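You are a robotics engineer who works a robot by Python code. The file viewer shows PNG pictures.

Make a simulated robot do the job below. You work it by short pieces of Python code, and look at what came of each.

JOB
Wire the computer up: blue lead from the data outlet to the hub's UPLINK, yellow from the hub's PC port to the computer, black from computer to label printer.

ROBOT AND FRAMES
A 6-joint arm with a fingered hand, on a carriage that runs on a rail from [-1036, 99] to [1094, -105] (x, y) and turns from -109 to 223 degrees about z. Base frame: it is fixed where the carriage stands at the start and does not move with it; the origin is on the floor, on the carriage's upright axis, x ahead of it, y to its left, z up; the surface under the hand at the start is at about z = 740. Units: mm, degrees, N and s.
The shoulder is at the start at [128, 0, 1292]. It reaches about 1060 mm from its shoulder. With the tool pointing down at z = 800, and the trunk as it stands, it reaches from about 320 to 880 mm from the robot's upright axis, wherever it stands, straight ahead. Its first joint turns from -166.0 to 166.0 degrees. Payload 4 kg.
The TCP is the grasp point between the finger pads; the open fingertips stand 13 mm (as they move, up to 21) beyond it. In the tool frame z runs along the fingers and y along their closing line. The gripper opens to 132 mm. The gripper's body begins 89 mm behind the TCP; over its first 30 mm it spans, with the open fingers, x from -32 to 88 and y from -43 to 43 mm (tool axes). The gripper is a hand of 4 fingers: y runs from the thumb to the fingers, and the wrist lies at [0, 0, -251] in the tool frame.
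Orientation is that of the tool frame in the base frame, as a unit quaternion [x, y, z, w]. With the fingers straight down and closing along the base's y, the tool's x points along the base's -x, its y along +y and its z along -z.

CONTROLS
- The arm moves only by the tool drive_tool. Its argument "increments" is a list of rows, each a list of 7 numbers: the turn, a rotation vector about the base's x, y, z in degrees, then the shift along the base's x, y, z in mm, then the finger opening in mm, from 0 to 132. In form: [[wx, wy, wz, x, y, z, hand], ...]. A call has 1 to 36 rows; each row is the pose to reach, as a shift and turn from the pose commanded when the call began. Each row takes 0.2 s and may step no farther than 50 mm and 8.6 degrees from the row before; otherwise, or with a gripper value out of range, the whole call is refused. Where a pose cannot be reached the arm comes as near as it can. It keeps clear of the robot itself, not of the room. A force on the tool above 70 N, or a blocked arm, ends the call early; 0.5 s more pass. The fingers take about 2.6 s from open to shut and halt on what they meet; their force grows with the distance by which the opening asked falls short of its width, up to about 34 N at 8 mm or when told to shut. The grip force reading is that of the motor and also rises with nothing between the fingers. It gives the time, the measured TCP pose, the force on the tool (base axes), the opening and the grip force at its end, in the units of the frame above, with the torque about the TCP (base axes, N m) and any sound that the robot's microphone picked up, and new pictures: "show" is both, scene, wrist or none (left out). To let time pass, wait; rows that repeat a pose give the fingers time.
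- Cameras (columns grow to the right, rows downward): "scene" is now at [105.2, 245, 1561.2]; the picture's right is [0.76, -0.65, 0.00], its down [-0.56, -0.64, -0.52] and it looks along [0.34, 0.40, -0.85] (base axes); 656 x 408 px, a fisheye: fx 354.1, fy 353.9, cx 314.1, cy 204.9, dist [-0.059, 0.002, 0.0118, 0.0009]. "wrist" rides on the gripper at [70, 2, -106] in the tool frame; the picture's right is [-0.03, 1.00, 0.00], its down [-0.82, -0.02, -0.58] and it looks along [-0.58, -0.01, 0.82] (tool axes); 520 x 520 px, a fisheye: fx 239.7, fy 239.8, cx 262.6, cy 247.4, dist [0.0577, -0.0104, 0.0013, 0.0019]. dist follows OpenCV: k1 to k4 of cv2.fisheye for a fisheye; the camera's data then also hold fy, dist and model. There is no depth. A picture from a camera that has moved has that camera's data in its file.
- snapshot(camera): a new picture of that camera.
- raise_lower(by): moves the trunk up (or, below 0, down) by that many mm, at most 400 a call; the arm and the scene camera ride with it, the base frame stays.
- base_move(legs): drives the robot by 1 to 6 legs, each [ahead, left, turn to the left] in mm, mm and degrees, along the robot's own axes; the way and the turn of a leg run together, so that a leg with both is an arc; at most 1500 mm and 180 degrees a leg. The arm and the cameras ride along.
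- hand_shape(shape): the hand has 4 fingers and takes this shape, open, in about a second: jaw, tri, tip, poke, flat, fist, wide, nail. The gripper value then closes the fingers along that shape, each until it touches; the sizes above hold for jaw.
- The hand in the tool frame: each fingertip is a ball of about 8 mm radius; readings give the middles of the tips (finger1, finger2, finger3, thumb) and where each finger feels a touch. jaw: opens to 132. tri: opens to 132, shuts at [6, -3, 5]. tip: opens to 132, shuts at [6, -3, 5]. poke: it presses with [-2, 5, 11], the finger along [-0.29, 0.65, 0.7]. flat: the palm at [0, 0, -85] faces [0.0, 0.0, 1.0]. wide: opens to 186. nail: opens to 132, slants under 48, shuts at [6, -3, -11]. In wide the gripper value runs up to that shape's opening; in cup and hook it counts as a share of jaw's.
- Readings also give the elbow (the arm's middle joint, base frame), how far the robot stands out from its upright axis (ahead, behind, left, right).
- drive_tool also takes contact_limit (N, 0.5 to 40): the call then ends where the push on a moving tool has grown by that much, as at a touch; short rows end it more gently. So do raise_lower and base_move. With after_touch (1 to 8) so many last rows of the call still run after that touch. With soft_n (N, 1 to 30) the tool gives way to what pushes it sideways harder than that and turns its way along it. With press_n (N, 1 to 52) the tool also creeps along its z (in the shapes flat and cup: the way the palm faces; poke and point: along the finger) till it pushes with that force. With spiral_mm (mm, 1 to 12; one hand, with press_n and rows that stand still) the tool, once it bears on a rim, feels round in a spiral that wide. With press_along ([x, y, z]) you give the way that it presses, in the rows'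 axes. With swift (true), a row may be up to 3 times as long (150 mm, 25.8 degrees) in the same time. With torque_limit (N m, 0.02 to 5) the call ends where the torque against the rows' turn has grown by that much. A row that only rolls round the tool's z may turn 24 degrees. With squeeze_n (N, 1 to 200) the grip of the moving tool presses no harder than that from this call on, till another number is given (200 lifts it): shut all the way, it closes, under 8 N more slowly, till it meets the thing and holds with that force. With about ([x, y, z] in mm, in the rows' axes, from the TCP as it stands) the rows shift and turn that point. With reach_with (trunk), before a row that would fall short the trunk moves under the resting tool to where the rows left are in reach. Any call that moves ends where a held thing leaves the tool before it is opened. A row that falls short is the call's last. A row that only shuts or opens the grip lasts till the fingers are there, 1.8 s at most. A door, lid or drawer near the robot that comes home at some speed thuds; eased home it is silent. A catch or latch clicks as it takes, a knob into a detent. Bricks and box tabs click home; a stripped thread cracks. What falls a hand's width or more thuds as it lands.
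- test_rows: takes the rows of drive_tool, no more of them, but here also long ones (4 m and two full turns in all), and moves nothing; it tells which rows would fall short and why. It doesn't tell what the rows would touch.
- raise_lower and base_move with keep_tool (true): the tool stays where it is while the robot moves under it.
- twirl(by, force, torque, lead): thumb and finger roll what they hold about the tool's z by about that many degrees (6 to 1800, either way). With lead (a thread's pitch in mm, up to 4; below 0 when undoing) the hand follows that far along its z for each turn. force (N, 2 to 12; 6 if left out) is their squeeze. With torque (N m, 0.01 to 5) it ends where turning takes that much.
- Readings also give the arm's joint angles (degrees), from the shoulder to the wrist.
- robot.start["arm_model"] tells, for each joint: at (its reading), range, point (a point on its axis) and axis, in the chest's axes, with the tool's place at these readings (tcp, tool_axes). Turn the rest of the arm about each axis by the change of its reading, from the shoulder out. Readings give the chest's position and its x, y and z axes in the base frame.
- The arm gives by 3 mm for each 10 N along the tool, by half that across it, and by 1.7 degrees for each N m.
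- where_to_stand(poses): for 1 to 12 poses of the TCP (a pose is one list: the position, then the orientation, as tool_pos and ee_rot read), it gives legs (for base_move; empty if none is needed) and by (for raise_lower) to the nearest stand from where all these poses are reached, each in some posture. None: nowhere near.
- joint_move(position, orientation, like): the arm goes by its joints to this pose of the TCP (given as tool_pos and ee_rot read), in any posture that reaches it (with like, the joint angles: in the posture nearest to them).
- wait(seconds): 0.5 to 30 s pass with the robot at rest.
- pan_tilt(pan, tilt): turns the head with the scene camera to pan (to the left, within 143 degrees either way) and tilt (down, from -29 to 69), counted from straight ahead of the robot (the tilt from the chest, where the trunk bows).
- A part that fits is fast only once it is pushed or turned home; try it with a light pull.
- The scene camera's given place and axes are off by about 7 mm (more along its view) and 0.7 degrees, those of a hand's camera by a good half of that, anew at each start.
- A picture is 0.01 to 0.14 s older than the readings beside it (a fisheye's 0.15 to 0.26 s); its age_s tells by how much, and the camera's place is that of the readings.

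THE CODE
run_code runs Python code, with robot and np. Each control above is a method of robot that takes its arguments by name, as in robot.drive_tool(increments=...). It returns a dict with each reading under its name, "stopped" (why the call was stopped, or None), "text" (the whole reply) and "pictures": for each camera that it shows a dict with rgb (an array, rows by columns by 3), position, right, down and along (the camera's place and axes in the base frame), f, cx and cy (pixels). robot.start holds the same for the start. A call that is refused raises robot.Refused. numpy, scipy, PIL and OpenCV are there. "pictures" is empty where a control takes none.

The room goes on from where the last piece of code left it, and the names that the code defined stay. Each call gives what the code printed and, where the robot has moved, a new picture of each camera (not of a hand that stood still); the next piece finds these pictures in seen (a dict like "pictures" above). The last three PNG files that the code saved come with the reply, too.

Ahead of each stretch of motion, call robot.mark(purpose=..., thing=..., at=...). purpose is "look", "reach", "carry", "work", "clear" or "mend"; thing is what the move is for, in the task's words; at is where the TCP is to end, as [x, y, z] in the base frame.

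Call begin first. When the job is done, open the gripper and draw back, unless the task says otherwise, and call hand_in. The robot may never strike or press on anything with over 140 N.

Request:
begin()

```text
The code runs in /workdir/runs/start0.
time: 0.0
tool_pos: [116.5, 612.5, 1041.4]
ee_rot: [0.0, 1.0, 0.0, 0.0]
wrist_force: [-0.6, 0.1, 0.3]
wrist_torque: [0.01, 0.02, -0.01]
finger_gap: 132.0
finger_force: 0.1
shape: jaw
fingertips: [[18.0, 74.1, 4.6], [-18.4, 74.4, 5.0], [-17.8, -74.0, 5.4], [17.8, -75.2, 4.9]]
joint angles: [-91.0, 47.1, 0.0, 92.3, 0.0, 40.6, 1.0]
elbow: [120.2, 338.3, 1552.3]
trunk travel left (down, up): [-606.0, 22.0]
robot x, y, heading: [-1.3, -1.2, -0.1]
stands out: [1337.0, 1273.0, 696.0, 335.0]
chest position: [128.4, 0.0, 1291.2]
chest axes: [[1.0, 0.0, 0.0], [0.0, 1.0, 0.0], [0.0, 0.0, 1.0]]
head pan, tilt: [49.1, 58.4]
at 0 s; pictures: scene, wrist
```

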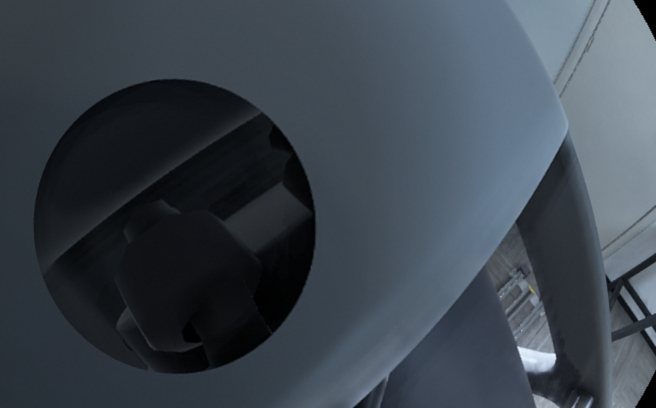

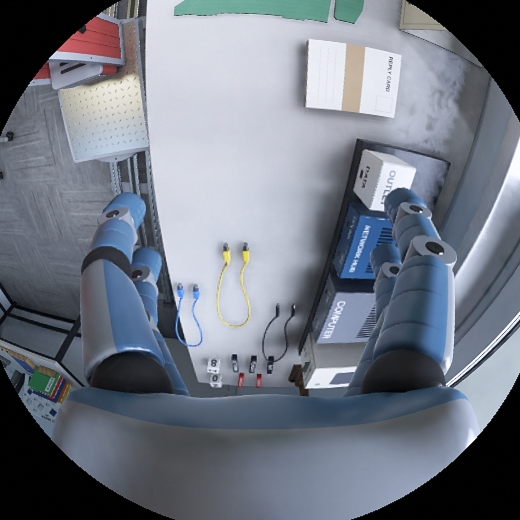

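```python
import numpy as np, cv2
from PIL import Image
s=robot.start
for k,v in s.items():
    if k not in('pictures','text'): print(k,v)
for c,p in s['pictures'].items():
    print(c,{k:v for k,v in p.items() if k!='rgb'},p['rgb'].shape)
im=Image.fromarray(s['pictures']['wrist']['rgb'])
im.crop((150,120,470,420)).resize((1280,1200),Image.LANCZOS).save('a.png')
```

```text
stopped None
time 0.0
tool_pos [116.5, 612.5, 1041.4]
ee_rot [0.0, 1.0, 0.0, 0.0]
wrist_force [-0.6, 0.1, 0.3]
wrist_torque [0.01, 0.02, -0.01]
finger_gap 132.0
finger_force 0.1
shape jaw
fingertips [[18.0, 74.1, 4.6], [-18.4, 74.4, 5.0], [-17.8, -74.0, 5.4], [17.8, -75.2, 4.9]]
joint angles [-91.0, 47.1, 0.0, 92.3, 0.0, 40.6, 1.0]
elbow [120.2, 338.3, 1552.3]
trunk travel left (down, up) [-606.0, 22.0]
robot x, y, heading [-1.3, -1.2, -0.1]
stands out [1337.0, 1273.0, 696.0, 335.0]
chest position [128.4, 0.0, 1291.2]
chest axes [[1.0, 0.0, 0.0], [0.0, 1.0, 0.0], [0.0, 0.0, 1.0]]
head pan, tilt [49.1, 58.4]
arm_model {'at': [-91.05, 47.07, 0.0, 92.32, 0.0, 40.61, 1.04], 'range': [[-164.0, 164.0], [-84.0, 118.0], [0.0, 0.0], [2.0, 147.0], [-164.0, 164.0], [-115.0, 115.0], [-172.0, 172.0]], 'point': [[0.0, 0.0, -162.5], [0.0, 0.0, 0.0], [-1.7, 93.1, 86.6], [-6.2, 337.6, 259.5], [-8.2, 446.4, 194.2], [-11.2, 612.8, 0.1], [-11.2, 612.8, -69.9]], 'axis': [[0.0, 0.0, -1.0], [-0.9998, -0.0183, 0.0], [0.0, 0.0, 0.0], [-0.9998, -0.0183, 0.0], [-0.0119, 0.6508, -0.7591], [-0.9998, -0.0183, 0.0], [0.0, 0.0, -1.0]], 'slides': [False, False, False, False, False, False, False], 'tcp': [-11.2, 612.8, -251.2], 'tool_axes': [[-1.0, -0.0001, 0.0], [-0.0001, 1.0, 0.0], [0.0, 0.0, -1.0]]}
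scene {'position': array([ 105.2,  245. , 1561.2]), 'right': array([ 0.7561, -0.6545,  0.    ]), 'down': array([-0.5574, -0.6439, -0.5241]), 'along': array([ 0.343 ,  0.3963, -0.8517]), 'f': 354.1, 'cx': 314.1, 'cy': 204.9, 'fy': 353.9, 'dist': array([-0.059 ,  0.002 ,  0.0118,  0.0009]), 'model': 'fisheye', 'age_s': 0.176} (408, 656, 3)
wrist {'position': array([  46.5,  614.2, 1146.8]), 'right': array([ 2.440e-02,  9.997e-01, -6.000e-04]), 'down': array([ 0.8168, -0.0196,  0.5765]), 'along': array([ 0.5763, -0.0146, -0.8171]), 'f': 239.7, 'cx': 262.6, 'cy': 247.4, 'fy': 239.8, 'dist': array([ 0.0577, -0.0104,  0.0013,  0.0019]), 'model': 'fisheye', 'age_s': 0.245} (520, 520, 3)
at 0 s; pictures: a.png
```

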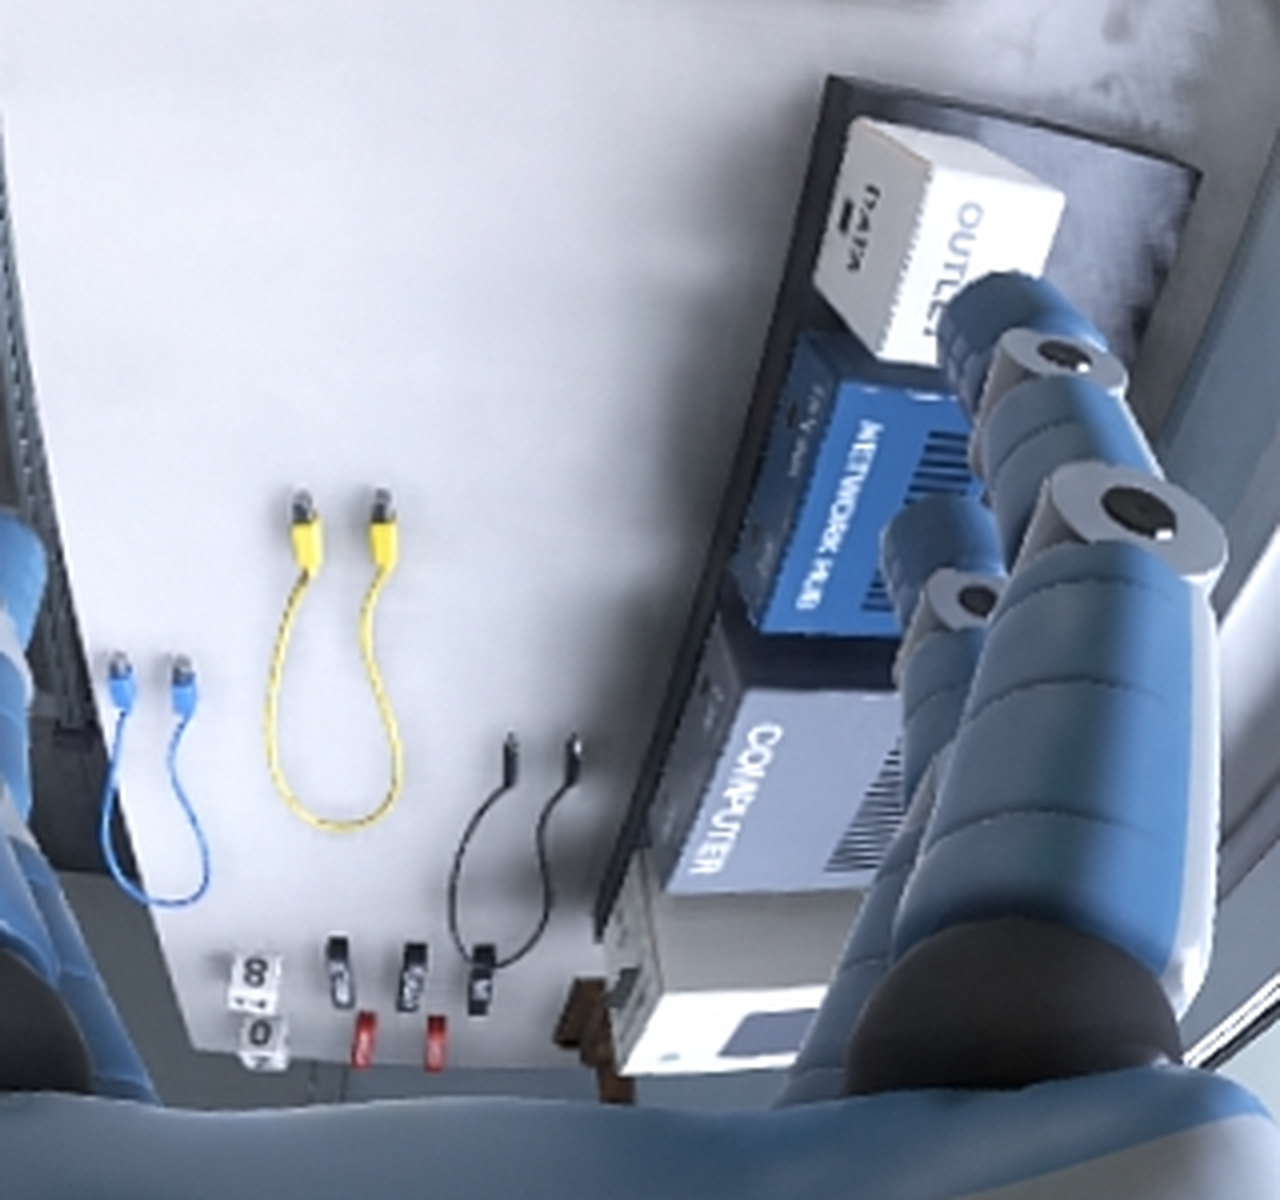

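```python
from scipy.spatial.transform import Rotation as Rot
def cam_R(p): return np.array([p['right'],p['down'],p['along']]).T
def ray(p,u,v):
    x=(u-p['cx'])/p['f']; y=(v-p['cy'])/p['fy']; td=np.hypot(x,y); k=p['dist']; t=td
    for _ in range(20):
        f=t*(1+k[0]*t**2+k[1]*t**4+k[2]*t**6+k[3]*t**8)-td
        t-=f/(1+3*k[0]*t**2+5*k[1]*t**4+7*k[2]*t**6+9*k[3]*t**8)
    d=np.array([np.sin(t)*x/max(td,1e-9),np.sin(t)*y/max(td,1e-9),np.cos(t)])
    d=cam_R(p)@d
    return d/np.linalg.norm(d)
def onz(p,u,v,z):
    d=ray(p,u,v); o=np.array(p['position']); return o+d*(z-o[2])/d[2]
def proj(p,P):
    P=np.asarray(P,float); c=(P-np.array(p['position']))@cam_R(p)
    r=np.hypot(c[...,0],c[...,1]); t=np.arctan2(r,c[...,2]); k=p['dist']
    td=t*(1+k[0]*t**2+k[1]*t**4+k[2]*t**6+k[3]*t**8); r=np.maximum(r,1e-9)
    return np.stack([p['cx']+p['f']*td*c[...,0]/r,p['cy']+p['fy']*td*c[...,1]/r],-1)
def ortho(p,x0,x1,y0,y1,z,s=2,name='o.png',grid=50):
    xs=np.arange(x0,x1,1/s); ys=np.arange(y1,y0,-1/s)
    X,Y=np.meshgrid(xs,ys); uv=proj(p,np.stack([X,Y,np.full_like(X,z)],-1)).astype(np.float32)
    im=cv2.remap(p['rgb'],uv[...,0],uv[...,1],cv2.INTER_CUBIC)
    if grid:
      for x in range(int(np.ceil(x0/grid)*grid),int(x1),grid):
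        c=int((x-x0)*s); cv2.line(im,(c,0),(c,8),(255,0,0),1); cv2.putText(im,str(x),(c+2,20),0,0.4,(255,0,0),1)
        for y in range(int(np.ceil(y0/grid)*grid),int(y1),grid):
            r=int((y1-y)*s); cv2.circle(im,(c,r),1,(255,0,0),-1)
      for y in range(int(np.ceil(y0/grid)*grid),int(y1),grid):
        r=int((y1-y)*s); cv2.putText(im,str(y),(2,r+4),0,0.4,(255,0,0),1)
    Image.fromarray(im).save(name); return im
def crop(p,u0,v0,u1,v1,s=4,name='c.png',gam=1.0,grid=0):
    a=p['rgb'][v0:v1,u0:u1]
    a=(255*(a/255.)**gam).astype(np.uint8)
    im=cv2.resize(a,None,fx=s,fy=s,interpolation=cv2.INTER_CUBIC)
    if grid:
        for u in range(int(np.ceil(u0/grid)*grid),u1,grid):
            c=int((u-u0+.5)*s); cv2.line(im,(c,0),(c,8),(255,0,0),1); cv2.putText(im,str(u),(c+2,20),0,0.4,(255,0,0),1)
        for v in range(int(np.ceil(v0/grid)*grid),v1,grid):
            r=int((v-v0+.5)*s); cv2.line(im,(0,r),(8,r),(255,0,0),1); cv2.putText(im,str(v),(10,r+4),0,0.4,(255,0,0),1)
    Image.fromarray(im).save(name); return im
W0=robot.start['pictures']['wrist']
ortho(W0,0,1000,350,1000,740,1.4);
```

```text
at 0 s; pictures: o.png
```

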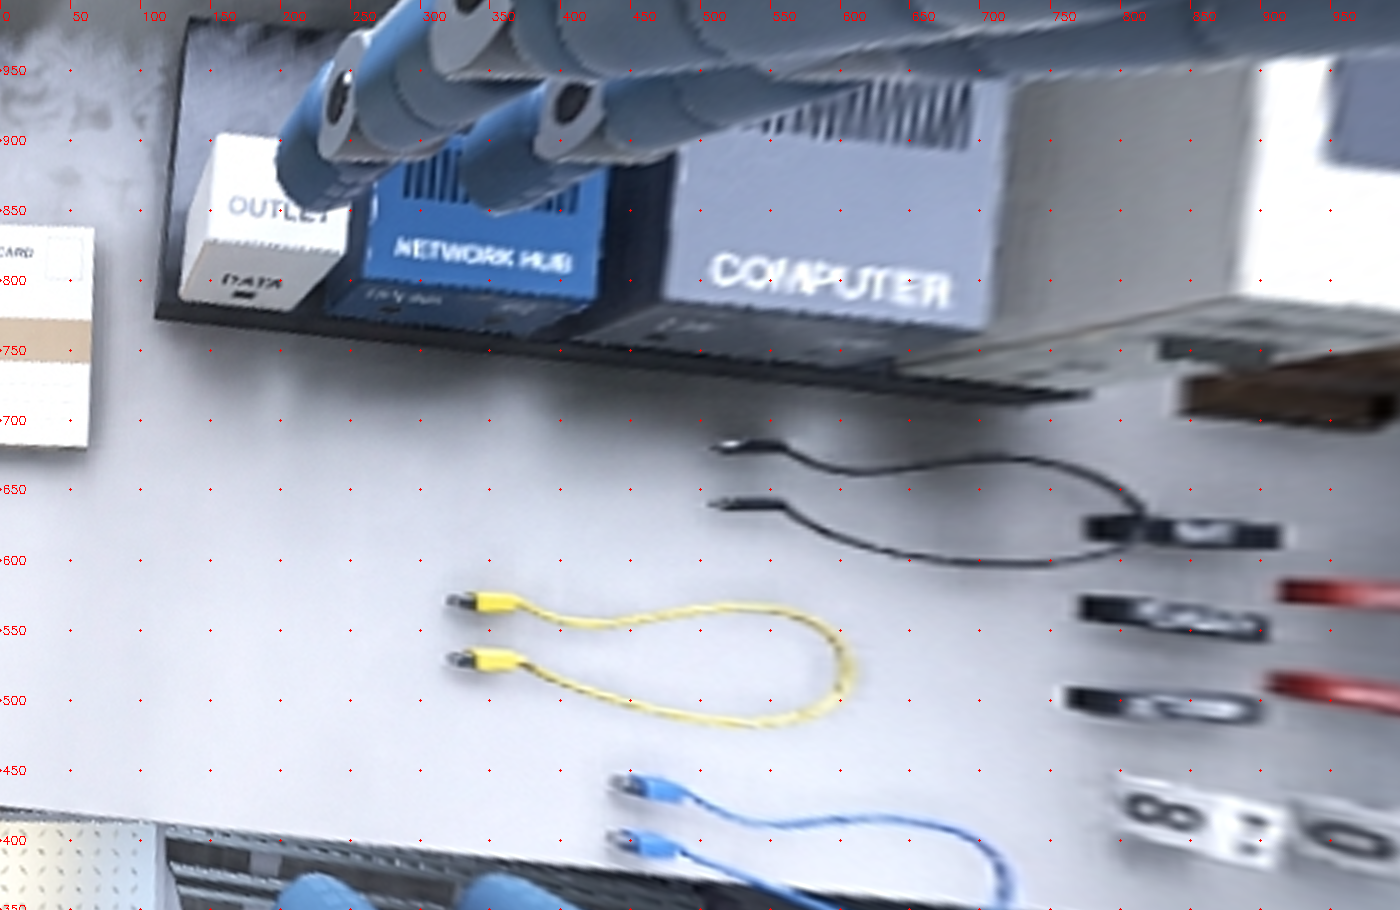

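```python
from scipy.optimize import least_squares
AM=robot.start['arm_model']
def fk(q,chest_p,chest_R):
    R=np.eye(3); t=np.zeros(3)
    for i in range(7):
        if i==2: continue
        a=np.array(AM['axis'][i]); a=a/np.linalg.norm(a); p=np.array(AM['point'][i])
        Ri=Rot.from_rotvec(a*np.radians(q[i]-AM['at'][i])).as_matrix()
        t=t+R@(p-Ri@p); R=R@Ri
    return chest_p+chest_R@(R@np.array(AM['tcp'])+t), chest_R@R@np.array(AM['tool_axes']).T
def ik(P,R,chest_p,chest_R,q0):
    idx=[0,1,3,4,5,6]
    def f(x):
        q=np.zeros(7); q[idx]=x; p,r=fk(q,chest_p,chest_R)
        return np.r_[p-P,200*Rot.from_matrix(r@R.T).as_rotvec()]
    s=least_squares(f,np.array(q0,float)[idx]); q=np.zeros(7); q[idx]=s.x
    return q,np.linalg.norm(s.fun)
def Rz(a): return Rot.from_euler('z',a,degrees=True).as_matrix()
def toolR(az,tilt,roll=0):
    # az: heading of the plug's nose (tool -x); tilt: fingers lean toward the nose
    R0=np.array([[-1,0,0],[0,1,0],[0,0,-1.]])
    return Rz(az)@Rot.from_euler('x',roll,degrees=True).as_matrix()@Rot.from_euler('y',-tilt,degrees=True).as_matrix()@R0
print(toolR(90,30).round(2))
RA=np.degrees(np.arctan2(-105-99,1094+1036)); print(RA)
def stand(s,h,dz=0):
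    c=np.array([s*np.cos(np.radians(RA)),s*np.sin(np.radians(RA))-1,0]); return c+Rz(h)@np.array([128.4,0,1291.2+dz]),Rz(h)
for s in (450,550,650,750):
  for dz in (0,-150):
    cp,cR=stand(s,84.5,dz); print('s',s,dz)
    for nm,P,az,q0 in (('blue',[470,437,748],178,[-10,20,0,120,0,40,-150]),('yel',[355,570,748],178,[-10,20,0,120,0,40,-150]),('blk',[545,640,748],178,[-10,20,0,120,0,40,-150]),('outlet',[150,745,785],84.5,[-30,50,0,80,0,40,-60]),('printer',[700,700,785],84.5,[0,50,0,80,0,40,-60])):
        q,e=ik(np.array(P),toolR(az,30),cp,cR,q0); print('  ',nm,q.round(0),round(e,1))
```

```text
[[-0.   -1.    0.  ]
 [-0.87  0.    0.5 ]
 [-0.5   0.   -0.87]]
-5.470796353277877
s 450 0
   blue [  16.   78.    0.  116.   95.   28. -298.] 0.0
   yel [  -3.   78.    0.   99.   85.   30. -264.] 0.0
   blk [  15.   83.    0.   78.   47.   41. -240.] 0.0
   outlet [ -37.   80.    0.   74.   94.  -17. -151.] 0.0
   printer [ 19.  75.   0.  92. -31. -19. -77.] 0.0
s 450 -150
   blue [  16.   56.    0.  130.  -98.  -29. -102.] 0.0
   yel [  -3.   58.    0.  112.   74.   31. -252.] 0.0
   blk [  15.   64.    0.   92.   43.   44. -236.] 0.0
   outlet [-37.  62.   0.  86. -70.  19.  11.] 0.0
   printer [ 19.  56.   0. 104. -48. -13. -59.] 0.0
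s 550 0
   blue [   0.   78.    0.  117.  112.   33. -300.] 0.0
   yel [ -15.   79.    0.   96.   92.   29. -260.] 0.0
   blk [   6.   82.    0.   82.   57.   36. -241.] 0.0
   outlet [-43.  87.   0.  55. -54.  25.   0.] 0.0
   printer [  9.  74.   0.  97. -12. -21. -86.] 0.0
s 550 -150
   blue [   0.   56.    0.  132.  -79.  -31. -107.] 0.0
   yel [ -15.   59.    0.  110.   81.   30. -247.] 0.0
   blk [   6.   63.    0.   95.   51.   39. -235.] 0.0
   outlet [-43.  69.   0.  70. -48.  27.  -6.] 0.0
   printer [  9.  55.   0. 108. -19. -14. -79.] 0.0
s 650 0
   blue [ -15.   78.    0.  116.  -58.  -35. -114.] 0.0
   yel [ -25.   80.    0.   90.   93.   28. -249.] 0.0
   blk [  -4.   81.    0.   82.   64.   34. -239.] 0.0
   outlet [-49. 106.   0.  11. -31.  45. -23.] 7.4
   printer [ -2.  74.   0.  98.   3. -22. -91.] 0.0
s 650 -150
   blue [ -15.   56.    0.  130.  -68.  -32. -102.] 0.0
   yel [ -25.   60.    0.  103.   82.   28. -236.] 0.0
   blk [  -4.   63.    0.   96.   58.   36. -231.] 0.0
   outlet [-49.  80.   0.  43. -35.  41. -18.] 0.0
   printer [ -2.  55.   0. 109.   5. -14. -93.] 0.0
s 750 0
   blue [ -29.   78.    0.  110.  -54.  -34. -103.] 0.0
   yel [ -34.   82.    0.   80.   86.   26. -231.] 0.0
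   blk [ -14.   82.    0.   78.   68.   32. -232.] 0.0
   outlet [-52. 105.   0.  11. -33.  37. -18.] 60.7
   printer [-13.  75.   0.  95.  19. -20. -97.] 0.0
s 750 -150
   blue [-29.  56.   0. 124. -64. -30. -91.] 0.0
   yel [ -34.   63.    0.   94.   76.   26. -220.] 0.0
   blk [ -14.   64.    0.   92.   61.   34. -225.] 0.0
   outlet [-53.  95.   0.  11. -29.  51. -25.] 31.4
   printer [ -13.   55.    0.  107.   30.  -13. -108.] 0.0
at 0 s; pictures: none, as the robot has not moved
```

```python
def wrap(a): return (np.asarray(a)+180)%360-180
def ikB(P,R,cp,cR):
    d=cR.T@(np.array(P)-R[:,2]*251-cp); q1=-np.degrees(np.arctan2(d[1],d[0]))
    q,e=ik(np.array(P,float),R,cp,cR,[q1,70,0,95,0,-30,-90])
    q=wrap(q)
    if q[5]>0: q[4]+=180;q[5]*=-1;q[6]+=180
    return wrap(q),e
for tilt in (35,):
 for s in (250,330,410,490):
    cp,cR=stand(s,84.5,0); print('s',s,'tilt',tilt)
    for nm,P,az in (('blue',[470,437,748],178),('blue2',[470,400,748],178),('yel',[355,570,748],178),('blk',[545,640,748],178),('outlet',[150,745,785],84.5),('uplink',[250,735,785],84.5),('pc',[330,725,785],84.5),('lan',[440,715,785],84.5),('usb',[540,705,785],84.5),('printer',[680,690,785],84.5)):
        q,e=ikB(P,toolR(az,tilt),cp,cR); print('  ',nm,q.round(0),round(e,1))
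```

```text
s 250 tilt 35
   blue [  42.   80.    0.   98. -138.  -37.  -87.] 0.0
   blue2 [  45.   79.    0.  102. -137.  -34.  -91.] 0.0
   yel [  22.   81.    0.   91. -125.  -39.  -78.] 0.0
   blk [  33.   93.    0.   49. -149.  -64.  -57.] 0.0
   outlet [-20.  76.   0.  96.  25. -27. -96.] 0.0
   uplink [ -8.  75.   0. 101.  10. -31. -91.] 0.0
   pc [  1.  75.   0. 102.  -1. -32. -90.] 0.0
   lan [ 14.  75.   0.  99. -16. -30. -87.] 0.0
   usb [ 25.  76.   0.  93. -33. -26. -80.] 0.0
   printer [ 37.  80.   0.  78. -70. -21. -53.] 0.0
s 330 tilt 35
   blue [  34.   79.    0.  106. -121.  -32.  -97.] 0.0
   blue2 [  37.   79.    0.  110. -119.  -30. -104.] 0.0
   yel [  13.   80.    0.   95. -113.  -37.  -82.] 0.0
   blk [  27.   88.    0.   63. -143.  -55.  -59.] 0.0
   outlet [ -28.   77.    0.   90.   40.  -24. -105.] 0.0
   uplink [-17.  75.   0.  97.  21. -28. -95.] 0.0
   pc [ -8.  75.   0. 101.   9. -31. -91.] 0.0
   lan [  5.  75.   0. 102.  -5. -31. -89.] 0.0
   usb [ 16.  75.   0.  98. -19. -29. -86.] 0.0
   printer [ 30.  77.   0.  88. -47. -23. -71.] 0.0
s 410 tilt 35
   blue [  24.   79.    0.  111. -102.  -31. -108.] 0.0
   blue2 [  27.   80.    0.  116.  -97.  -30. -117.] 0.0
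   yel [   4.   80.    0.   97. -101.  -35.  -85.] 0.0
   blk [  21.   86.    0.   71. -136.  -49.  -62.] 0.0
   outlet [ -34.   79.    0.   81.   62.  -22. -121.] 0.0
   uplink [ -26.   77.    0.   92.   36.  -25. -102.] 0.0
   pc [-17.  75.   0.  98.  21. -29. -94.] 0.0
   lan [ -5.  75.   0. 101.   5. -31. -91.] 0.0
   usb [  7.  75.   0. 101.  -8. -31. -89.] 0.0
   printer [ 23.  76.   0.  95. -29. -27. -82.] 0.0
s 490 tilt 35
   blue [  12.   80.    0.  115.  -85.  -34. -116.] 0.0
   blue2 [  14.   81.    0.  119.  -78.  -34. -125.] 0.0
   yel [ -6.  80.   0.  97. -92. -35. -85.] 0.0
   blk [  13.   84.    0.   77. -128.  -44.  -63.] 0.0
   outlet [ -40.   83.    0.   70.   89.  -22. -144.] 0.0
   uplink [ -33.   78.    0.   84.   56.  -22. -116.] 0.0
   pc [ -26.   76.    0.   92.   36.  -25. -101.] 0.0
   lan [-14.  75.   0.  99.  16. -30. -93.] 0.0
   usb [ -2.  75.   0. 102.   3. -32. -90.] 0.0
   printer [ 14.  75.   0. 100. -16. -30. -87.] 0.0
at 0 s; pictures: none, as the robot has not moved
```

```python
def show(r):
    for k in ('stopped','time','tool_pos','ee_rot','wrist_force','wrist_torque','finger_gap','finger_force','fingertips','joint angles','robot x, y, heading'): 
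        if k in r: print(k,r[k])
    extra=[k for k in r if k not in robot.start and k!='text']
    for k in extra: print('*',k,r[k])
robot.mark(purpose='reach',thing='blue lead',at=[116,612,1041])
r=robot.base_move(legs=[[390,-37,0],[0,0,84.6]],keep_tool=True)
print(r['text'])
```

```text
time: 0.8
tool_pos: [115.3, 613.4, 1039.2]
ee_rot: [0.0, 1.0, 0.0, 0.0]
wrist_force: [-0.3, -0.1, 0.5]
wrist_torque: [0.01, 0.02, -0.02]
finger_gap: 132.0
finger_force: 0.1
shape: jaw
fingertips: [[18.0, 74.1, 4.6], [-18.4, 74.4, 5.0], [-17.8, -74.0, 5.4], [17.8, -75.2, 4.9]]
joint angles: [-91.4, 47.1, 0.0, 92.2, 0.0, 40.7, 1.4]
elbow: [122.8, 338.2, 1548.7]
trunk travel left (down, up): [-606.0, 22.0]
robot x, y, heading: [0.8, -1.1, -0.0]
stands out: [1334.0, 1276.0, 696.0, 335.0]
chest position: [131.4, -0.1, 1291.0]
chest axes: [[1.0, 0.0, 0.0], [0.0, 1.0, 0.0], [0.0, 0.0, 1.0]]
head pan, tilt: [49.1, 58.4]
cut short: leg 1
at 1 s; pictures: scene, wrist
```

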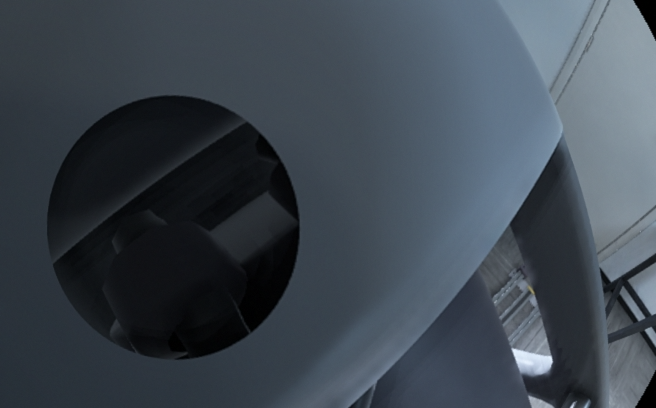

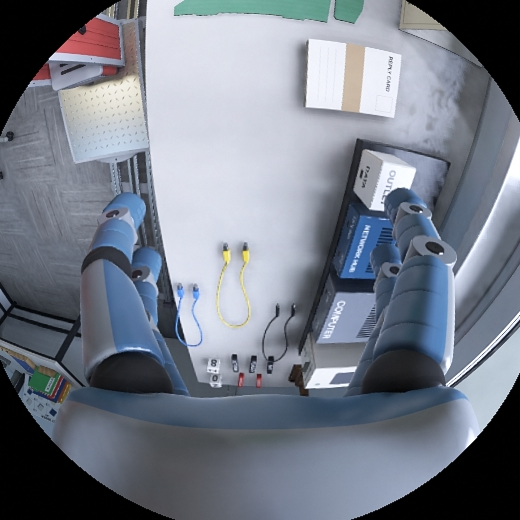

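```python
r=robot.base_move(legs=[[0,0,84.5],[0,-390,0]],keep_tool=True)
print(r['text'])
```

```text
time: 20.9
tool_pos: [120.1, 613.7, 1040.2]
ee_rot: [-0.001, 1.0, 0.0, 0.001]
wrist_force: [-0.5, -0.6, 0.5]
wrist_torque: [0.0, 0.01, -0.01]
finger_gap: 132.0
finger_force: 0.1
shape: jaw
fingertips: [[18.0, 74.1, 4.6], [-18.4, 74.4, 5.0], [-17.8, -74.0, 5.4], [17.8, -75.2, 4.9]]
joint angles: [-34.3, 45.6, 0.0, 95.6, -0.1, 38.8, 28.7]
elbow: [249.0, 379.4, 1559.3]
trunk travel left (down, up): [-606.0, 22.0]
robot x, y, heading: [394.2, -36.6, 84.2]
stands out: [707.0, 300.0, 1667.0, 943.0]
chest position: [406.2, 88.1, 1292.2]
chest axes: [[0.0977, 0.9952, 0.0], [-0.9952, 0.0977, 0.0003], [0.0003, 0.0, 1.0]]
head pan, tilt: [49.1, 58.4]
at 21 s; pictures: scene, wrist
```

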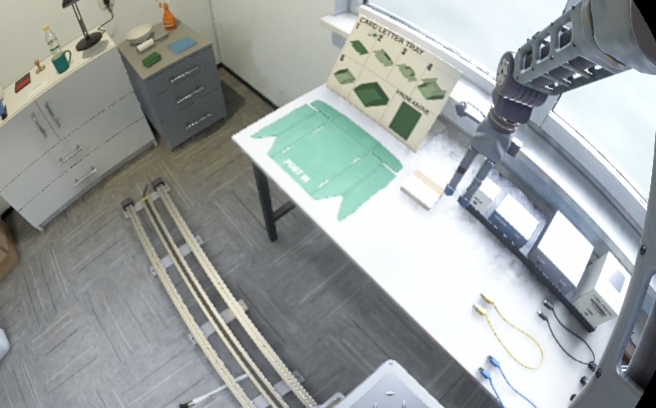

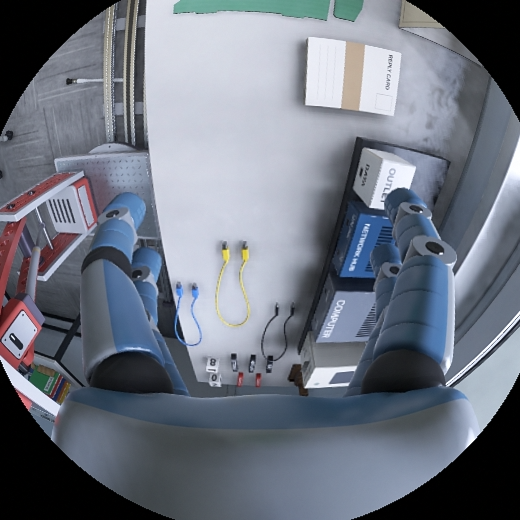

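```python
S0=seen['scene']; W1=seen['wrist']
robot.mark(purpose='look',thing='leads and devices',at=[120,614,1040])
r=robot.pan_tilt(pan=-20,tilt=54)
S1=r['pictures']['scene']; print({k:v for k,v in S1.items() if k!='rgb'})
crop(S1,170,70,490,330,4,'c.png',gam=1.6,grid=20);
```

```text
{'position': array([ 243.6,  108.3, 1567.1]), 'right': array([ 0.9024, -0.4309,  0.    ]), 'down': array([-0.3485, -0.7297, -0.5883]), 'along': array([ 0.2535,  0.5309, -0.8087]), 'f': 354.1, 'cx': 314.1, 'cy': 204.9, 'fy': 353.9, 'dist': array([-0.059 ,  0.002 ,  0.0118,  0.0009]), 'model': 'fisheye', 'age_s': 0.173}
at 23 s; pictures: scene, wrist, c.png
```

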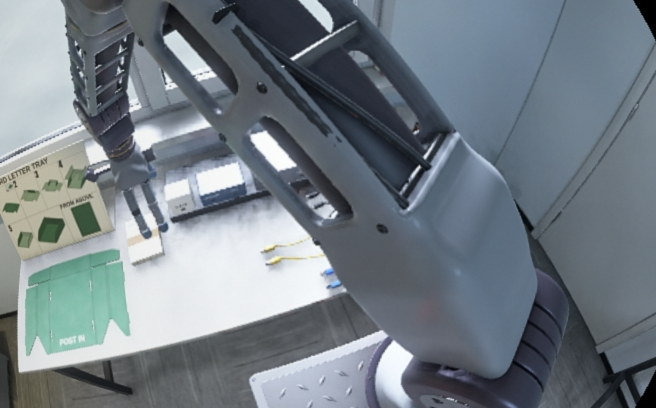

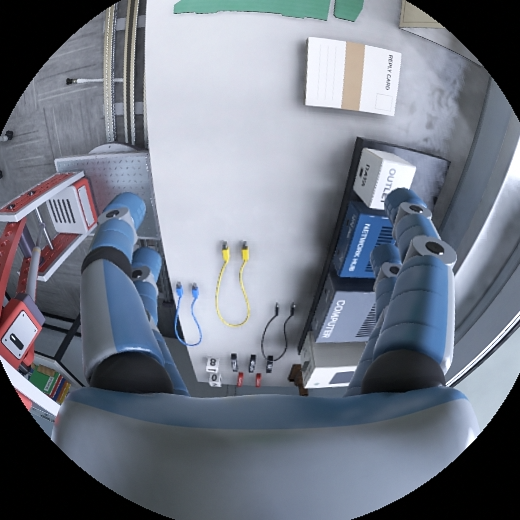

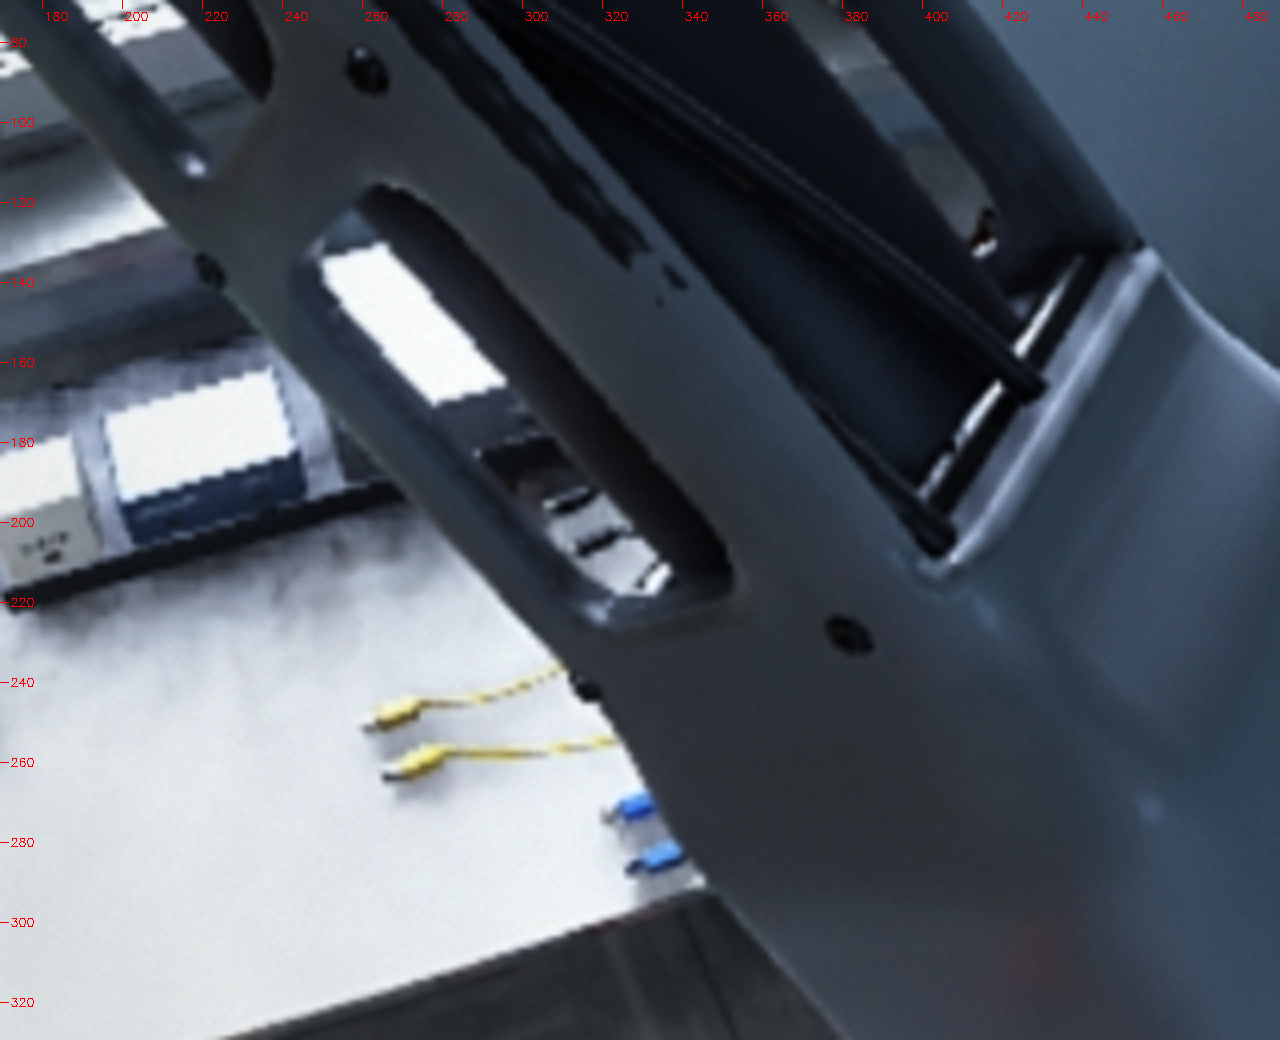

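```python
print({k:v for k,v in S0.items() if k!='rgb'}); print({k:v for k,v in W1.items() if k!='rgb'})
crop(S0,445,170,645,408,5,'a.png',gam=1.2,grid=10);
crop(W1,165,230,315,385,8,'b.png',gam=1.0,grid=10);
crop(W1,290,130,440,395,5,'c.png',gam=0.7,grid=10);
```

```text
{'position': array([ 160.6,   90.6, 1561.3]), 'right': array([ 7.253e-01,  6.884e-01, -2.000e-04]), 'down': array([ 0.5862, -0.6177, -0.5243]), 'along': array([-0.361 ,  0.3802, -0.8516]), 'f': 354.1, 'cx': 314.1, 'cy': 204.9, 'fy': 353.9, 'dist': array([-0.059 ,  0.002 ,  0.0118,  0.0009]), 'model': 'fisheye', 'age_s': 0.175}
{'position': array([  50.2,  616.1, 1147.6]), 'right': array([0.023 , 0.9997, 0.0013]), 'down': array([ 0.8157, -0.0196,  0.5781]), 'along': array([ 0.5779, -0.0122, -0.8159]), 'f': 239.7, 'cx': 262.6, 'cy': 247.4, 'fy': 239.8, 'dist': array([ 0.0577, -0.0104,  0.0013,  0.0019]), 'model': 'fisheye', 'age_s': 0.244}
at 23 s; pictures: a.png, b.png, c.png
```

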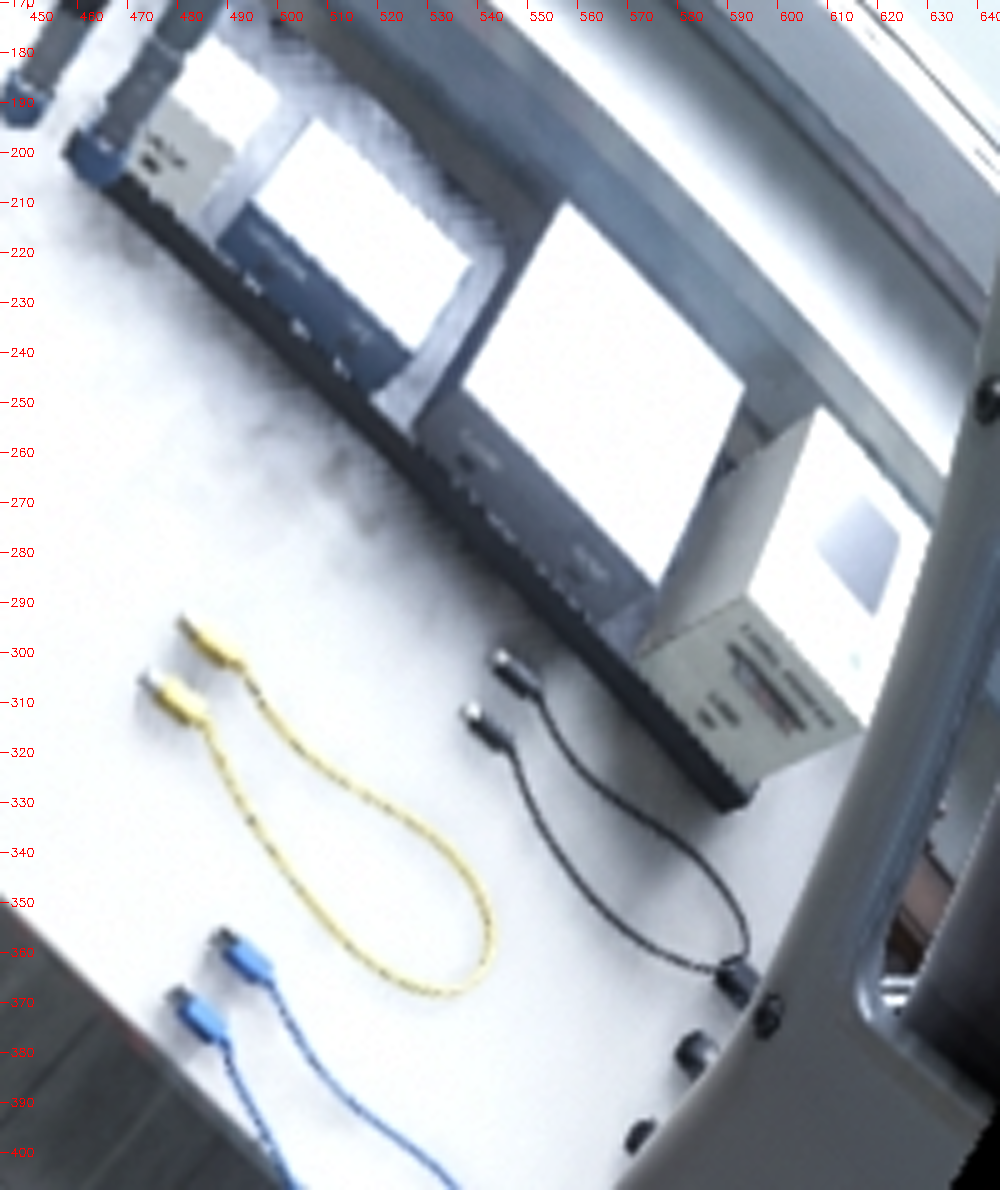

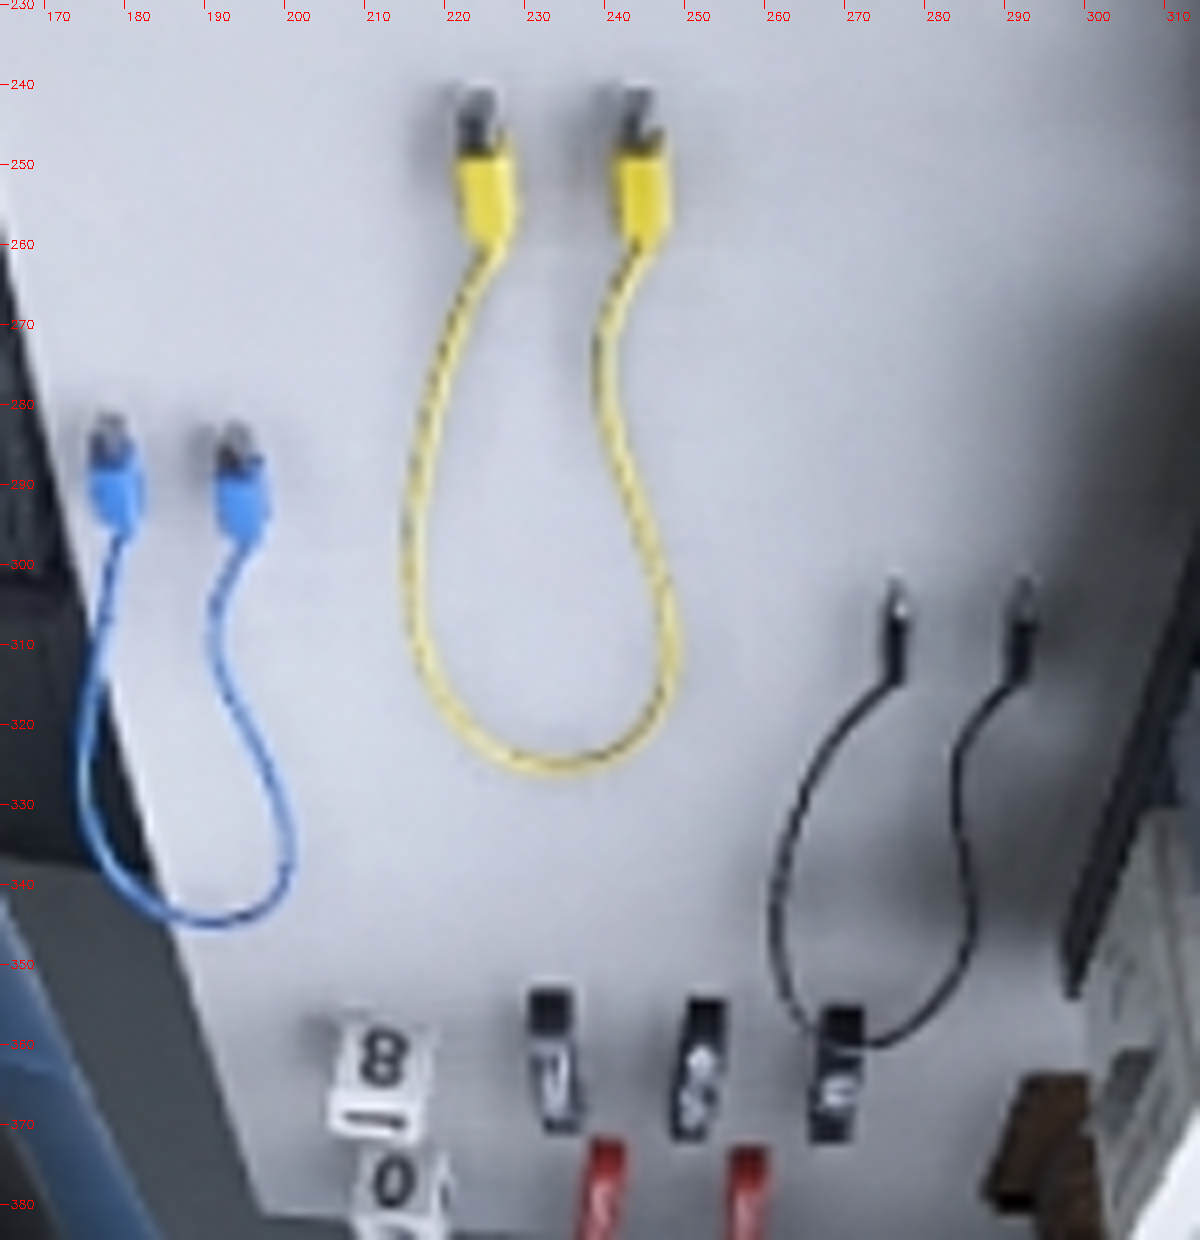

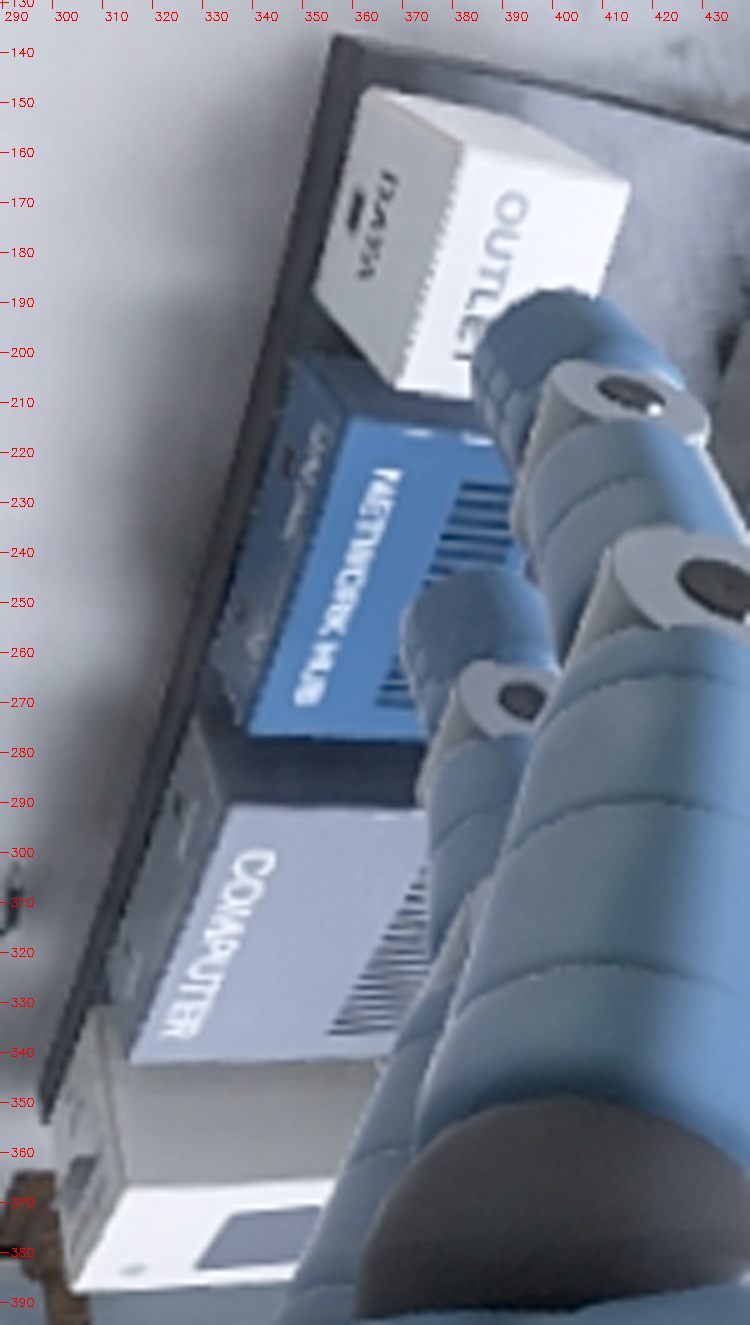

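```python
def tri(*obs):
    A=np.zeros((3,3)); b=np.zeros(3)
    for p,u,v in obs:
        d=ray(p,u,v); M=np.eye(3)-np.outer(d,d); A+=M; b+=M@np.array(p['position'])
    P=np.linalg.solve(A,b)
    res=[np.round(proj(p,P)-[u,v],1).tolist() for p,u,v in obs]
    return P,res
np.set_printoptions(suppress=True,precision=2,linewidth=150)
def s0(x,y): return (S0,445+x/5-.5,170+y/5-.5)
def wb(x,y): return (W1,165+x/8-.5,230+y/8-.5)
def wc(x,y): return (W1,290+x/5-.5,130+y/5-.5)
for nm,o in dict(yA=(s0(183,702),wb(485,195)),yB=(s0(212,645),wb(640,195)),bA=(s0(203,1022),wb(117,500)),bB=(s0(248,962),wb(241,505)),
   kA=(s0(492,735),wb(895,655)),kB=(s0(520,682),wb(1020,655)),yloop=(s0(470,985),wb(555,767)),
   outlet=(s0(150,163),wc(355,212)),hubTL=(s0(252,200),wc(352,418)),hubTR=(s0(414,350),wc(248,736)),
   pcTL=(s0(462,386),wc(228,803)),pcTR=(s0(657,588),wc(130,1062)),prTL=(s0(748,597),wc(125,1187)),prTR=(s0(865,730),wc(73,1292)),lan=(s0(465,465),wc(178,805)),
   trayR=(s0(735,812),wc(45,1125))).items():
    print(nm,*tri(*o))
```

```text
yA [348.23 527.09 739.86] [[2.0, -0.2], [-1.4, -2.2]]
yB [346.79 567.02 739.37] [[2.9, -0.4], [-2.2, -3.2]]
bA [460.55 395.86 743.15] [[2.6, -0.3], [-1.5, -2.3]]
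bB [463.18 436.08 742.43] [[2.3, -0.3], [-1.4, -2.1]]
kA [528.32 635.48 746.11] [[2.6, -1.2], [-2.1, -2.6]]
kB [529.72 675.59 746.45] [[2.5, -1.3], [-2.2, -2.5]]
yloop [604.38 515.49 731.69] [[3.5, -1.3], [-2.3, -2.9]]
outlet [158.48 771.58 773.95] [[2.4, -0.4], [-2.4, -3.8]]
hubTL [218.68 767.34 808.81] [[2.2, -0.8], [-2.7, -3.3]]
hubTR [345.01 747.54 821.02] [[2.3, -1.4], [-2.9, -3.0]]
pcTL [380.21 746.51 822.98] [[1.8, -1.1], [-2.2, -2.3]]
pcTR [553.39 727.82 828.09] [[2.1, -1.6], [-2.3, -2.3]]
prTL [589.35 723.77 878.3 ] [[1.9, -1.7], [-2.1, -2.1]]
prTR [706.28 709.83 884.06] [[2.2, -2.0], [-2.1, -2.1]]
lan [416.8  737.85 785.25] [[2.4, -1.4], [-2.6, -2.8]]
trayR [716.97 702.69 764.56] [[3.5, -2.5], [-3.0, -3.1]]
at 23 s; pictures: none, as the robot has not moved
```

```python
LOG={}
cur=r
def chest(r): return np.array(r['chest position']),np.array(r['chest axes']).T
robot.mark(purpose='reach',thing='blue lead',at=[265,615,840])
r=robot.hand_shape(shape='tip'); print(r['fingertips'],r['finger_gap'])
P=np.array([265,615,840.]); R=toolR(92,35)
q,e=ikB(P,R,*chest(r)); print(q,e)
r=robot.joint_move(position=P.tolist(),orientation=Rot.from_matrix(R).as_quat().tolist(),like=q.tolist())
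print(r['text']); cur=r
```

```text
[[18.0, 74.1, 4.6], [-18.4, 74.4, 5.0], [-17.8, -74.0, 5.4], [17.8, -75.2, 4.9]] 132.0
[-25.13  66.58   0.   119.33  15.36 -40.67 -87.28] 4.122756119271759e-13
time: 26.8
tool_pos: [266.6, 615.1, 839.5]
ee_rot: [0.685, -0.664, -0.215, -0.209]
wrist_force: [0.0, 0.3, 0.9]
wrist_torque: [0.01, -0.03, 0.01]
finger_gap: 132.0
finger_force: 0.0
shape: tip
fingertips: [[18.0, 74.1, 4.6], [-18.4, 74.4, 5.0], [-17.8, -74.0, 5.4], [17.8, -75.2, 4.9]]
joint angles: [-25.3, 66.5, 0.0, 119.4, 15.8, -40.5, -87.4]
elbow: [271.2, 468.4, 1423.8]
trunk travel left (down, up): [-606.0, 22.0]
robot x, y, heading: [394.0, -36.6, 84.2]
stands out: [676.0, 300.0, 1667.0, 943.0]
chest position: [405.7, 88.2, 1292.2]
chest axes: [[0.0977, 0.9952, 0.0], [-0.9952, 0.0977, 0.0], [0.0, 0.0, 1.0]]
head pan, tilt: [-19.9, 54.0]
at 27 s; pictures: scene, wrist
```

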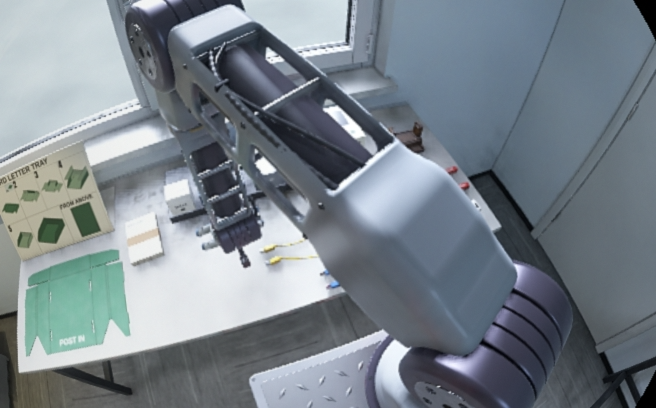

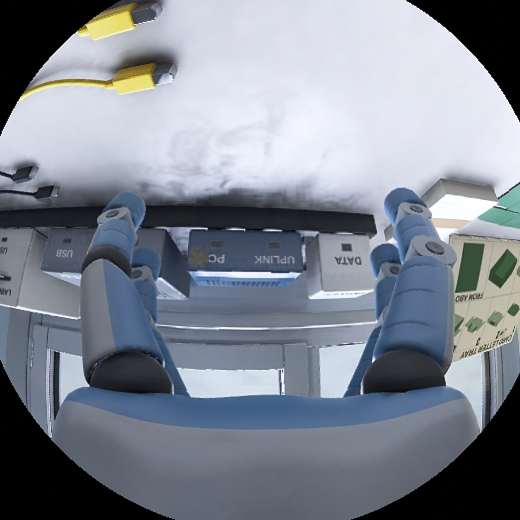

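```python
W2=seen['wrist']
def multi(n=6,cam='wrist'):
    ps=[robot.snapshot(camera=cam)['pictures'][cam] for _ in range(n)]
    p=dict(ps[-1]); p['rgb']=np.mean([x['rgb'].astype(float) for x in ps],0).round().astype(np.uint8); return p
def cropr(p,u0,v0,u1,v1,s=4,name='c.png',gam=1.0,grid=10,pts=None,lines=None,stretch=False):
    # rotated by 180 deg so that up is up; labels are the true pixel numbers
    a=p['rgb'][v0:v1,u0:u1].astype(float)
    if stretch: lo,hi=np.percentile(a,(0.2,99.5)); a=np.clip((a-lo)/(hi-lo),0,1)*255
    a=(255*(a/255.)**gam).astype(np.uint8)[::-1,::-1]
    im=np.ascontiguousarray(cv2.resize(a,None,fx=s,fy=s,interpolation=cv2.INTER_CUBIC))
    T=lambda u,v:(int(round((u1-u-.5)*s-.5)),int(round((v1-v-.5)*s-.5)))
    if grid:
        for u in range(int(np.ceil(u0/grid)*grid),u1,grid):
            c=T(u,0)[0]; cv2.line(im,(c,0),(c,8),(255,0,0),1); cv2.putText(im,str(u),(c+2,20),0,0.4,(255,0,0),1)
        for v in range(int(np.ceil(v0/grid)*grid),v1,grid):
            r=T(0,v)[1]; cv2.line(im,(0,r),(8,r),(255,0,0),1); cv2.putText(im,str(v),(10,r+4),0,0.4,(255,0,0),1)
    if pts is not None:
        for u,v in pts: cv2.drawMarker(im,T(u,v),(255,0,255),cv2.MARKER_CROSS,9,1)
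    if lines is not None:
        for L,col in lines:
            for a_,b_ in zip(L[:-1],L[1:]): cv2.line(im,T(*a_),T(*b_),col,1,cv2.LINE_AA)
    Image.fromarray(im).save(name)
    return lambda x,y:(p,u1-.5-(x+.5)/s,v1-.5-(y+.5)/s)
W2=multi()
fa=cropr(W2,180,215,385,300,7,'a.png',gam=0.8)
fb=cropr(W2,60,0,190,110,10,'b.png',gam=0.9)
fc=cropr(W2,0,155,110,305,9,'c.png',gam=0.7)
```

```text
at 27 s; pictures: a.png, b.png, c.png
```

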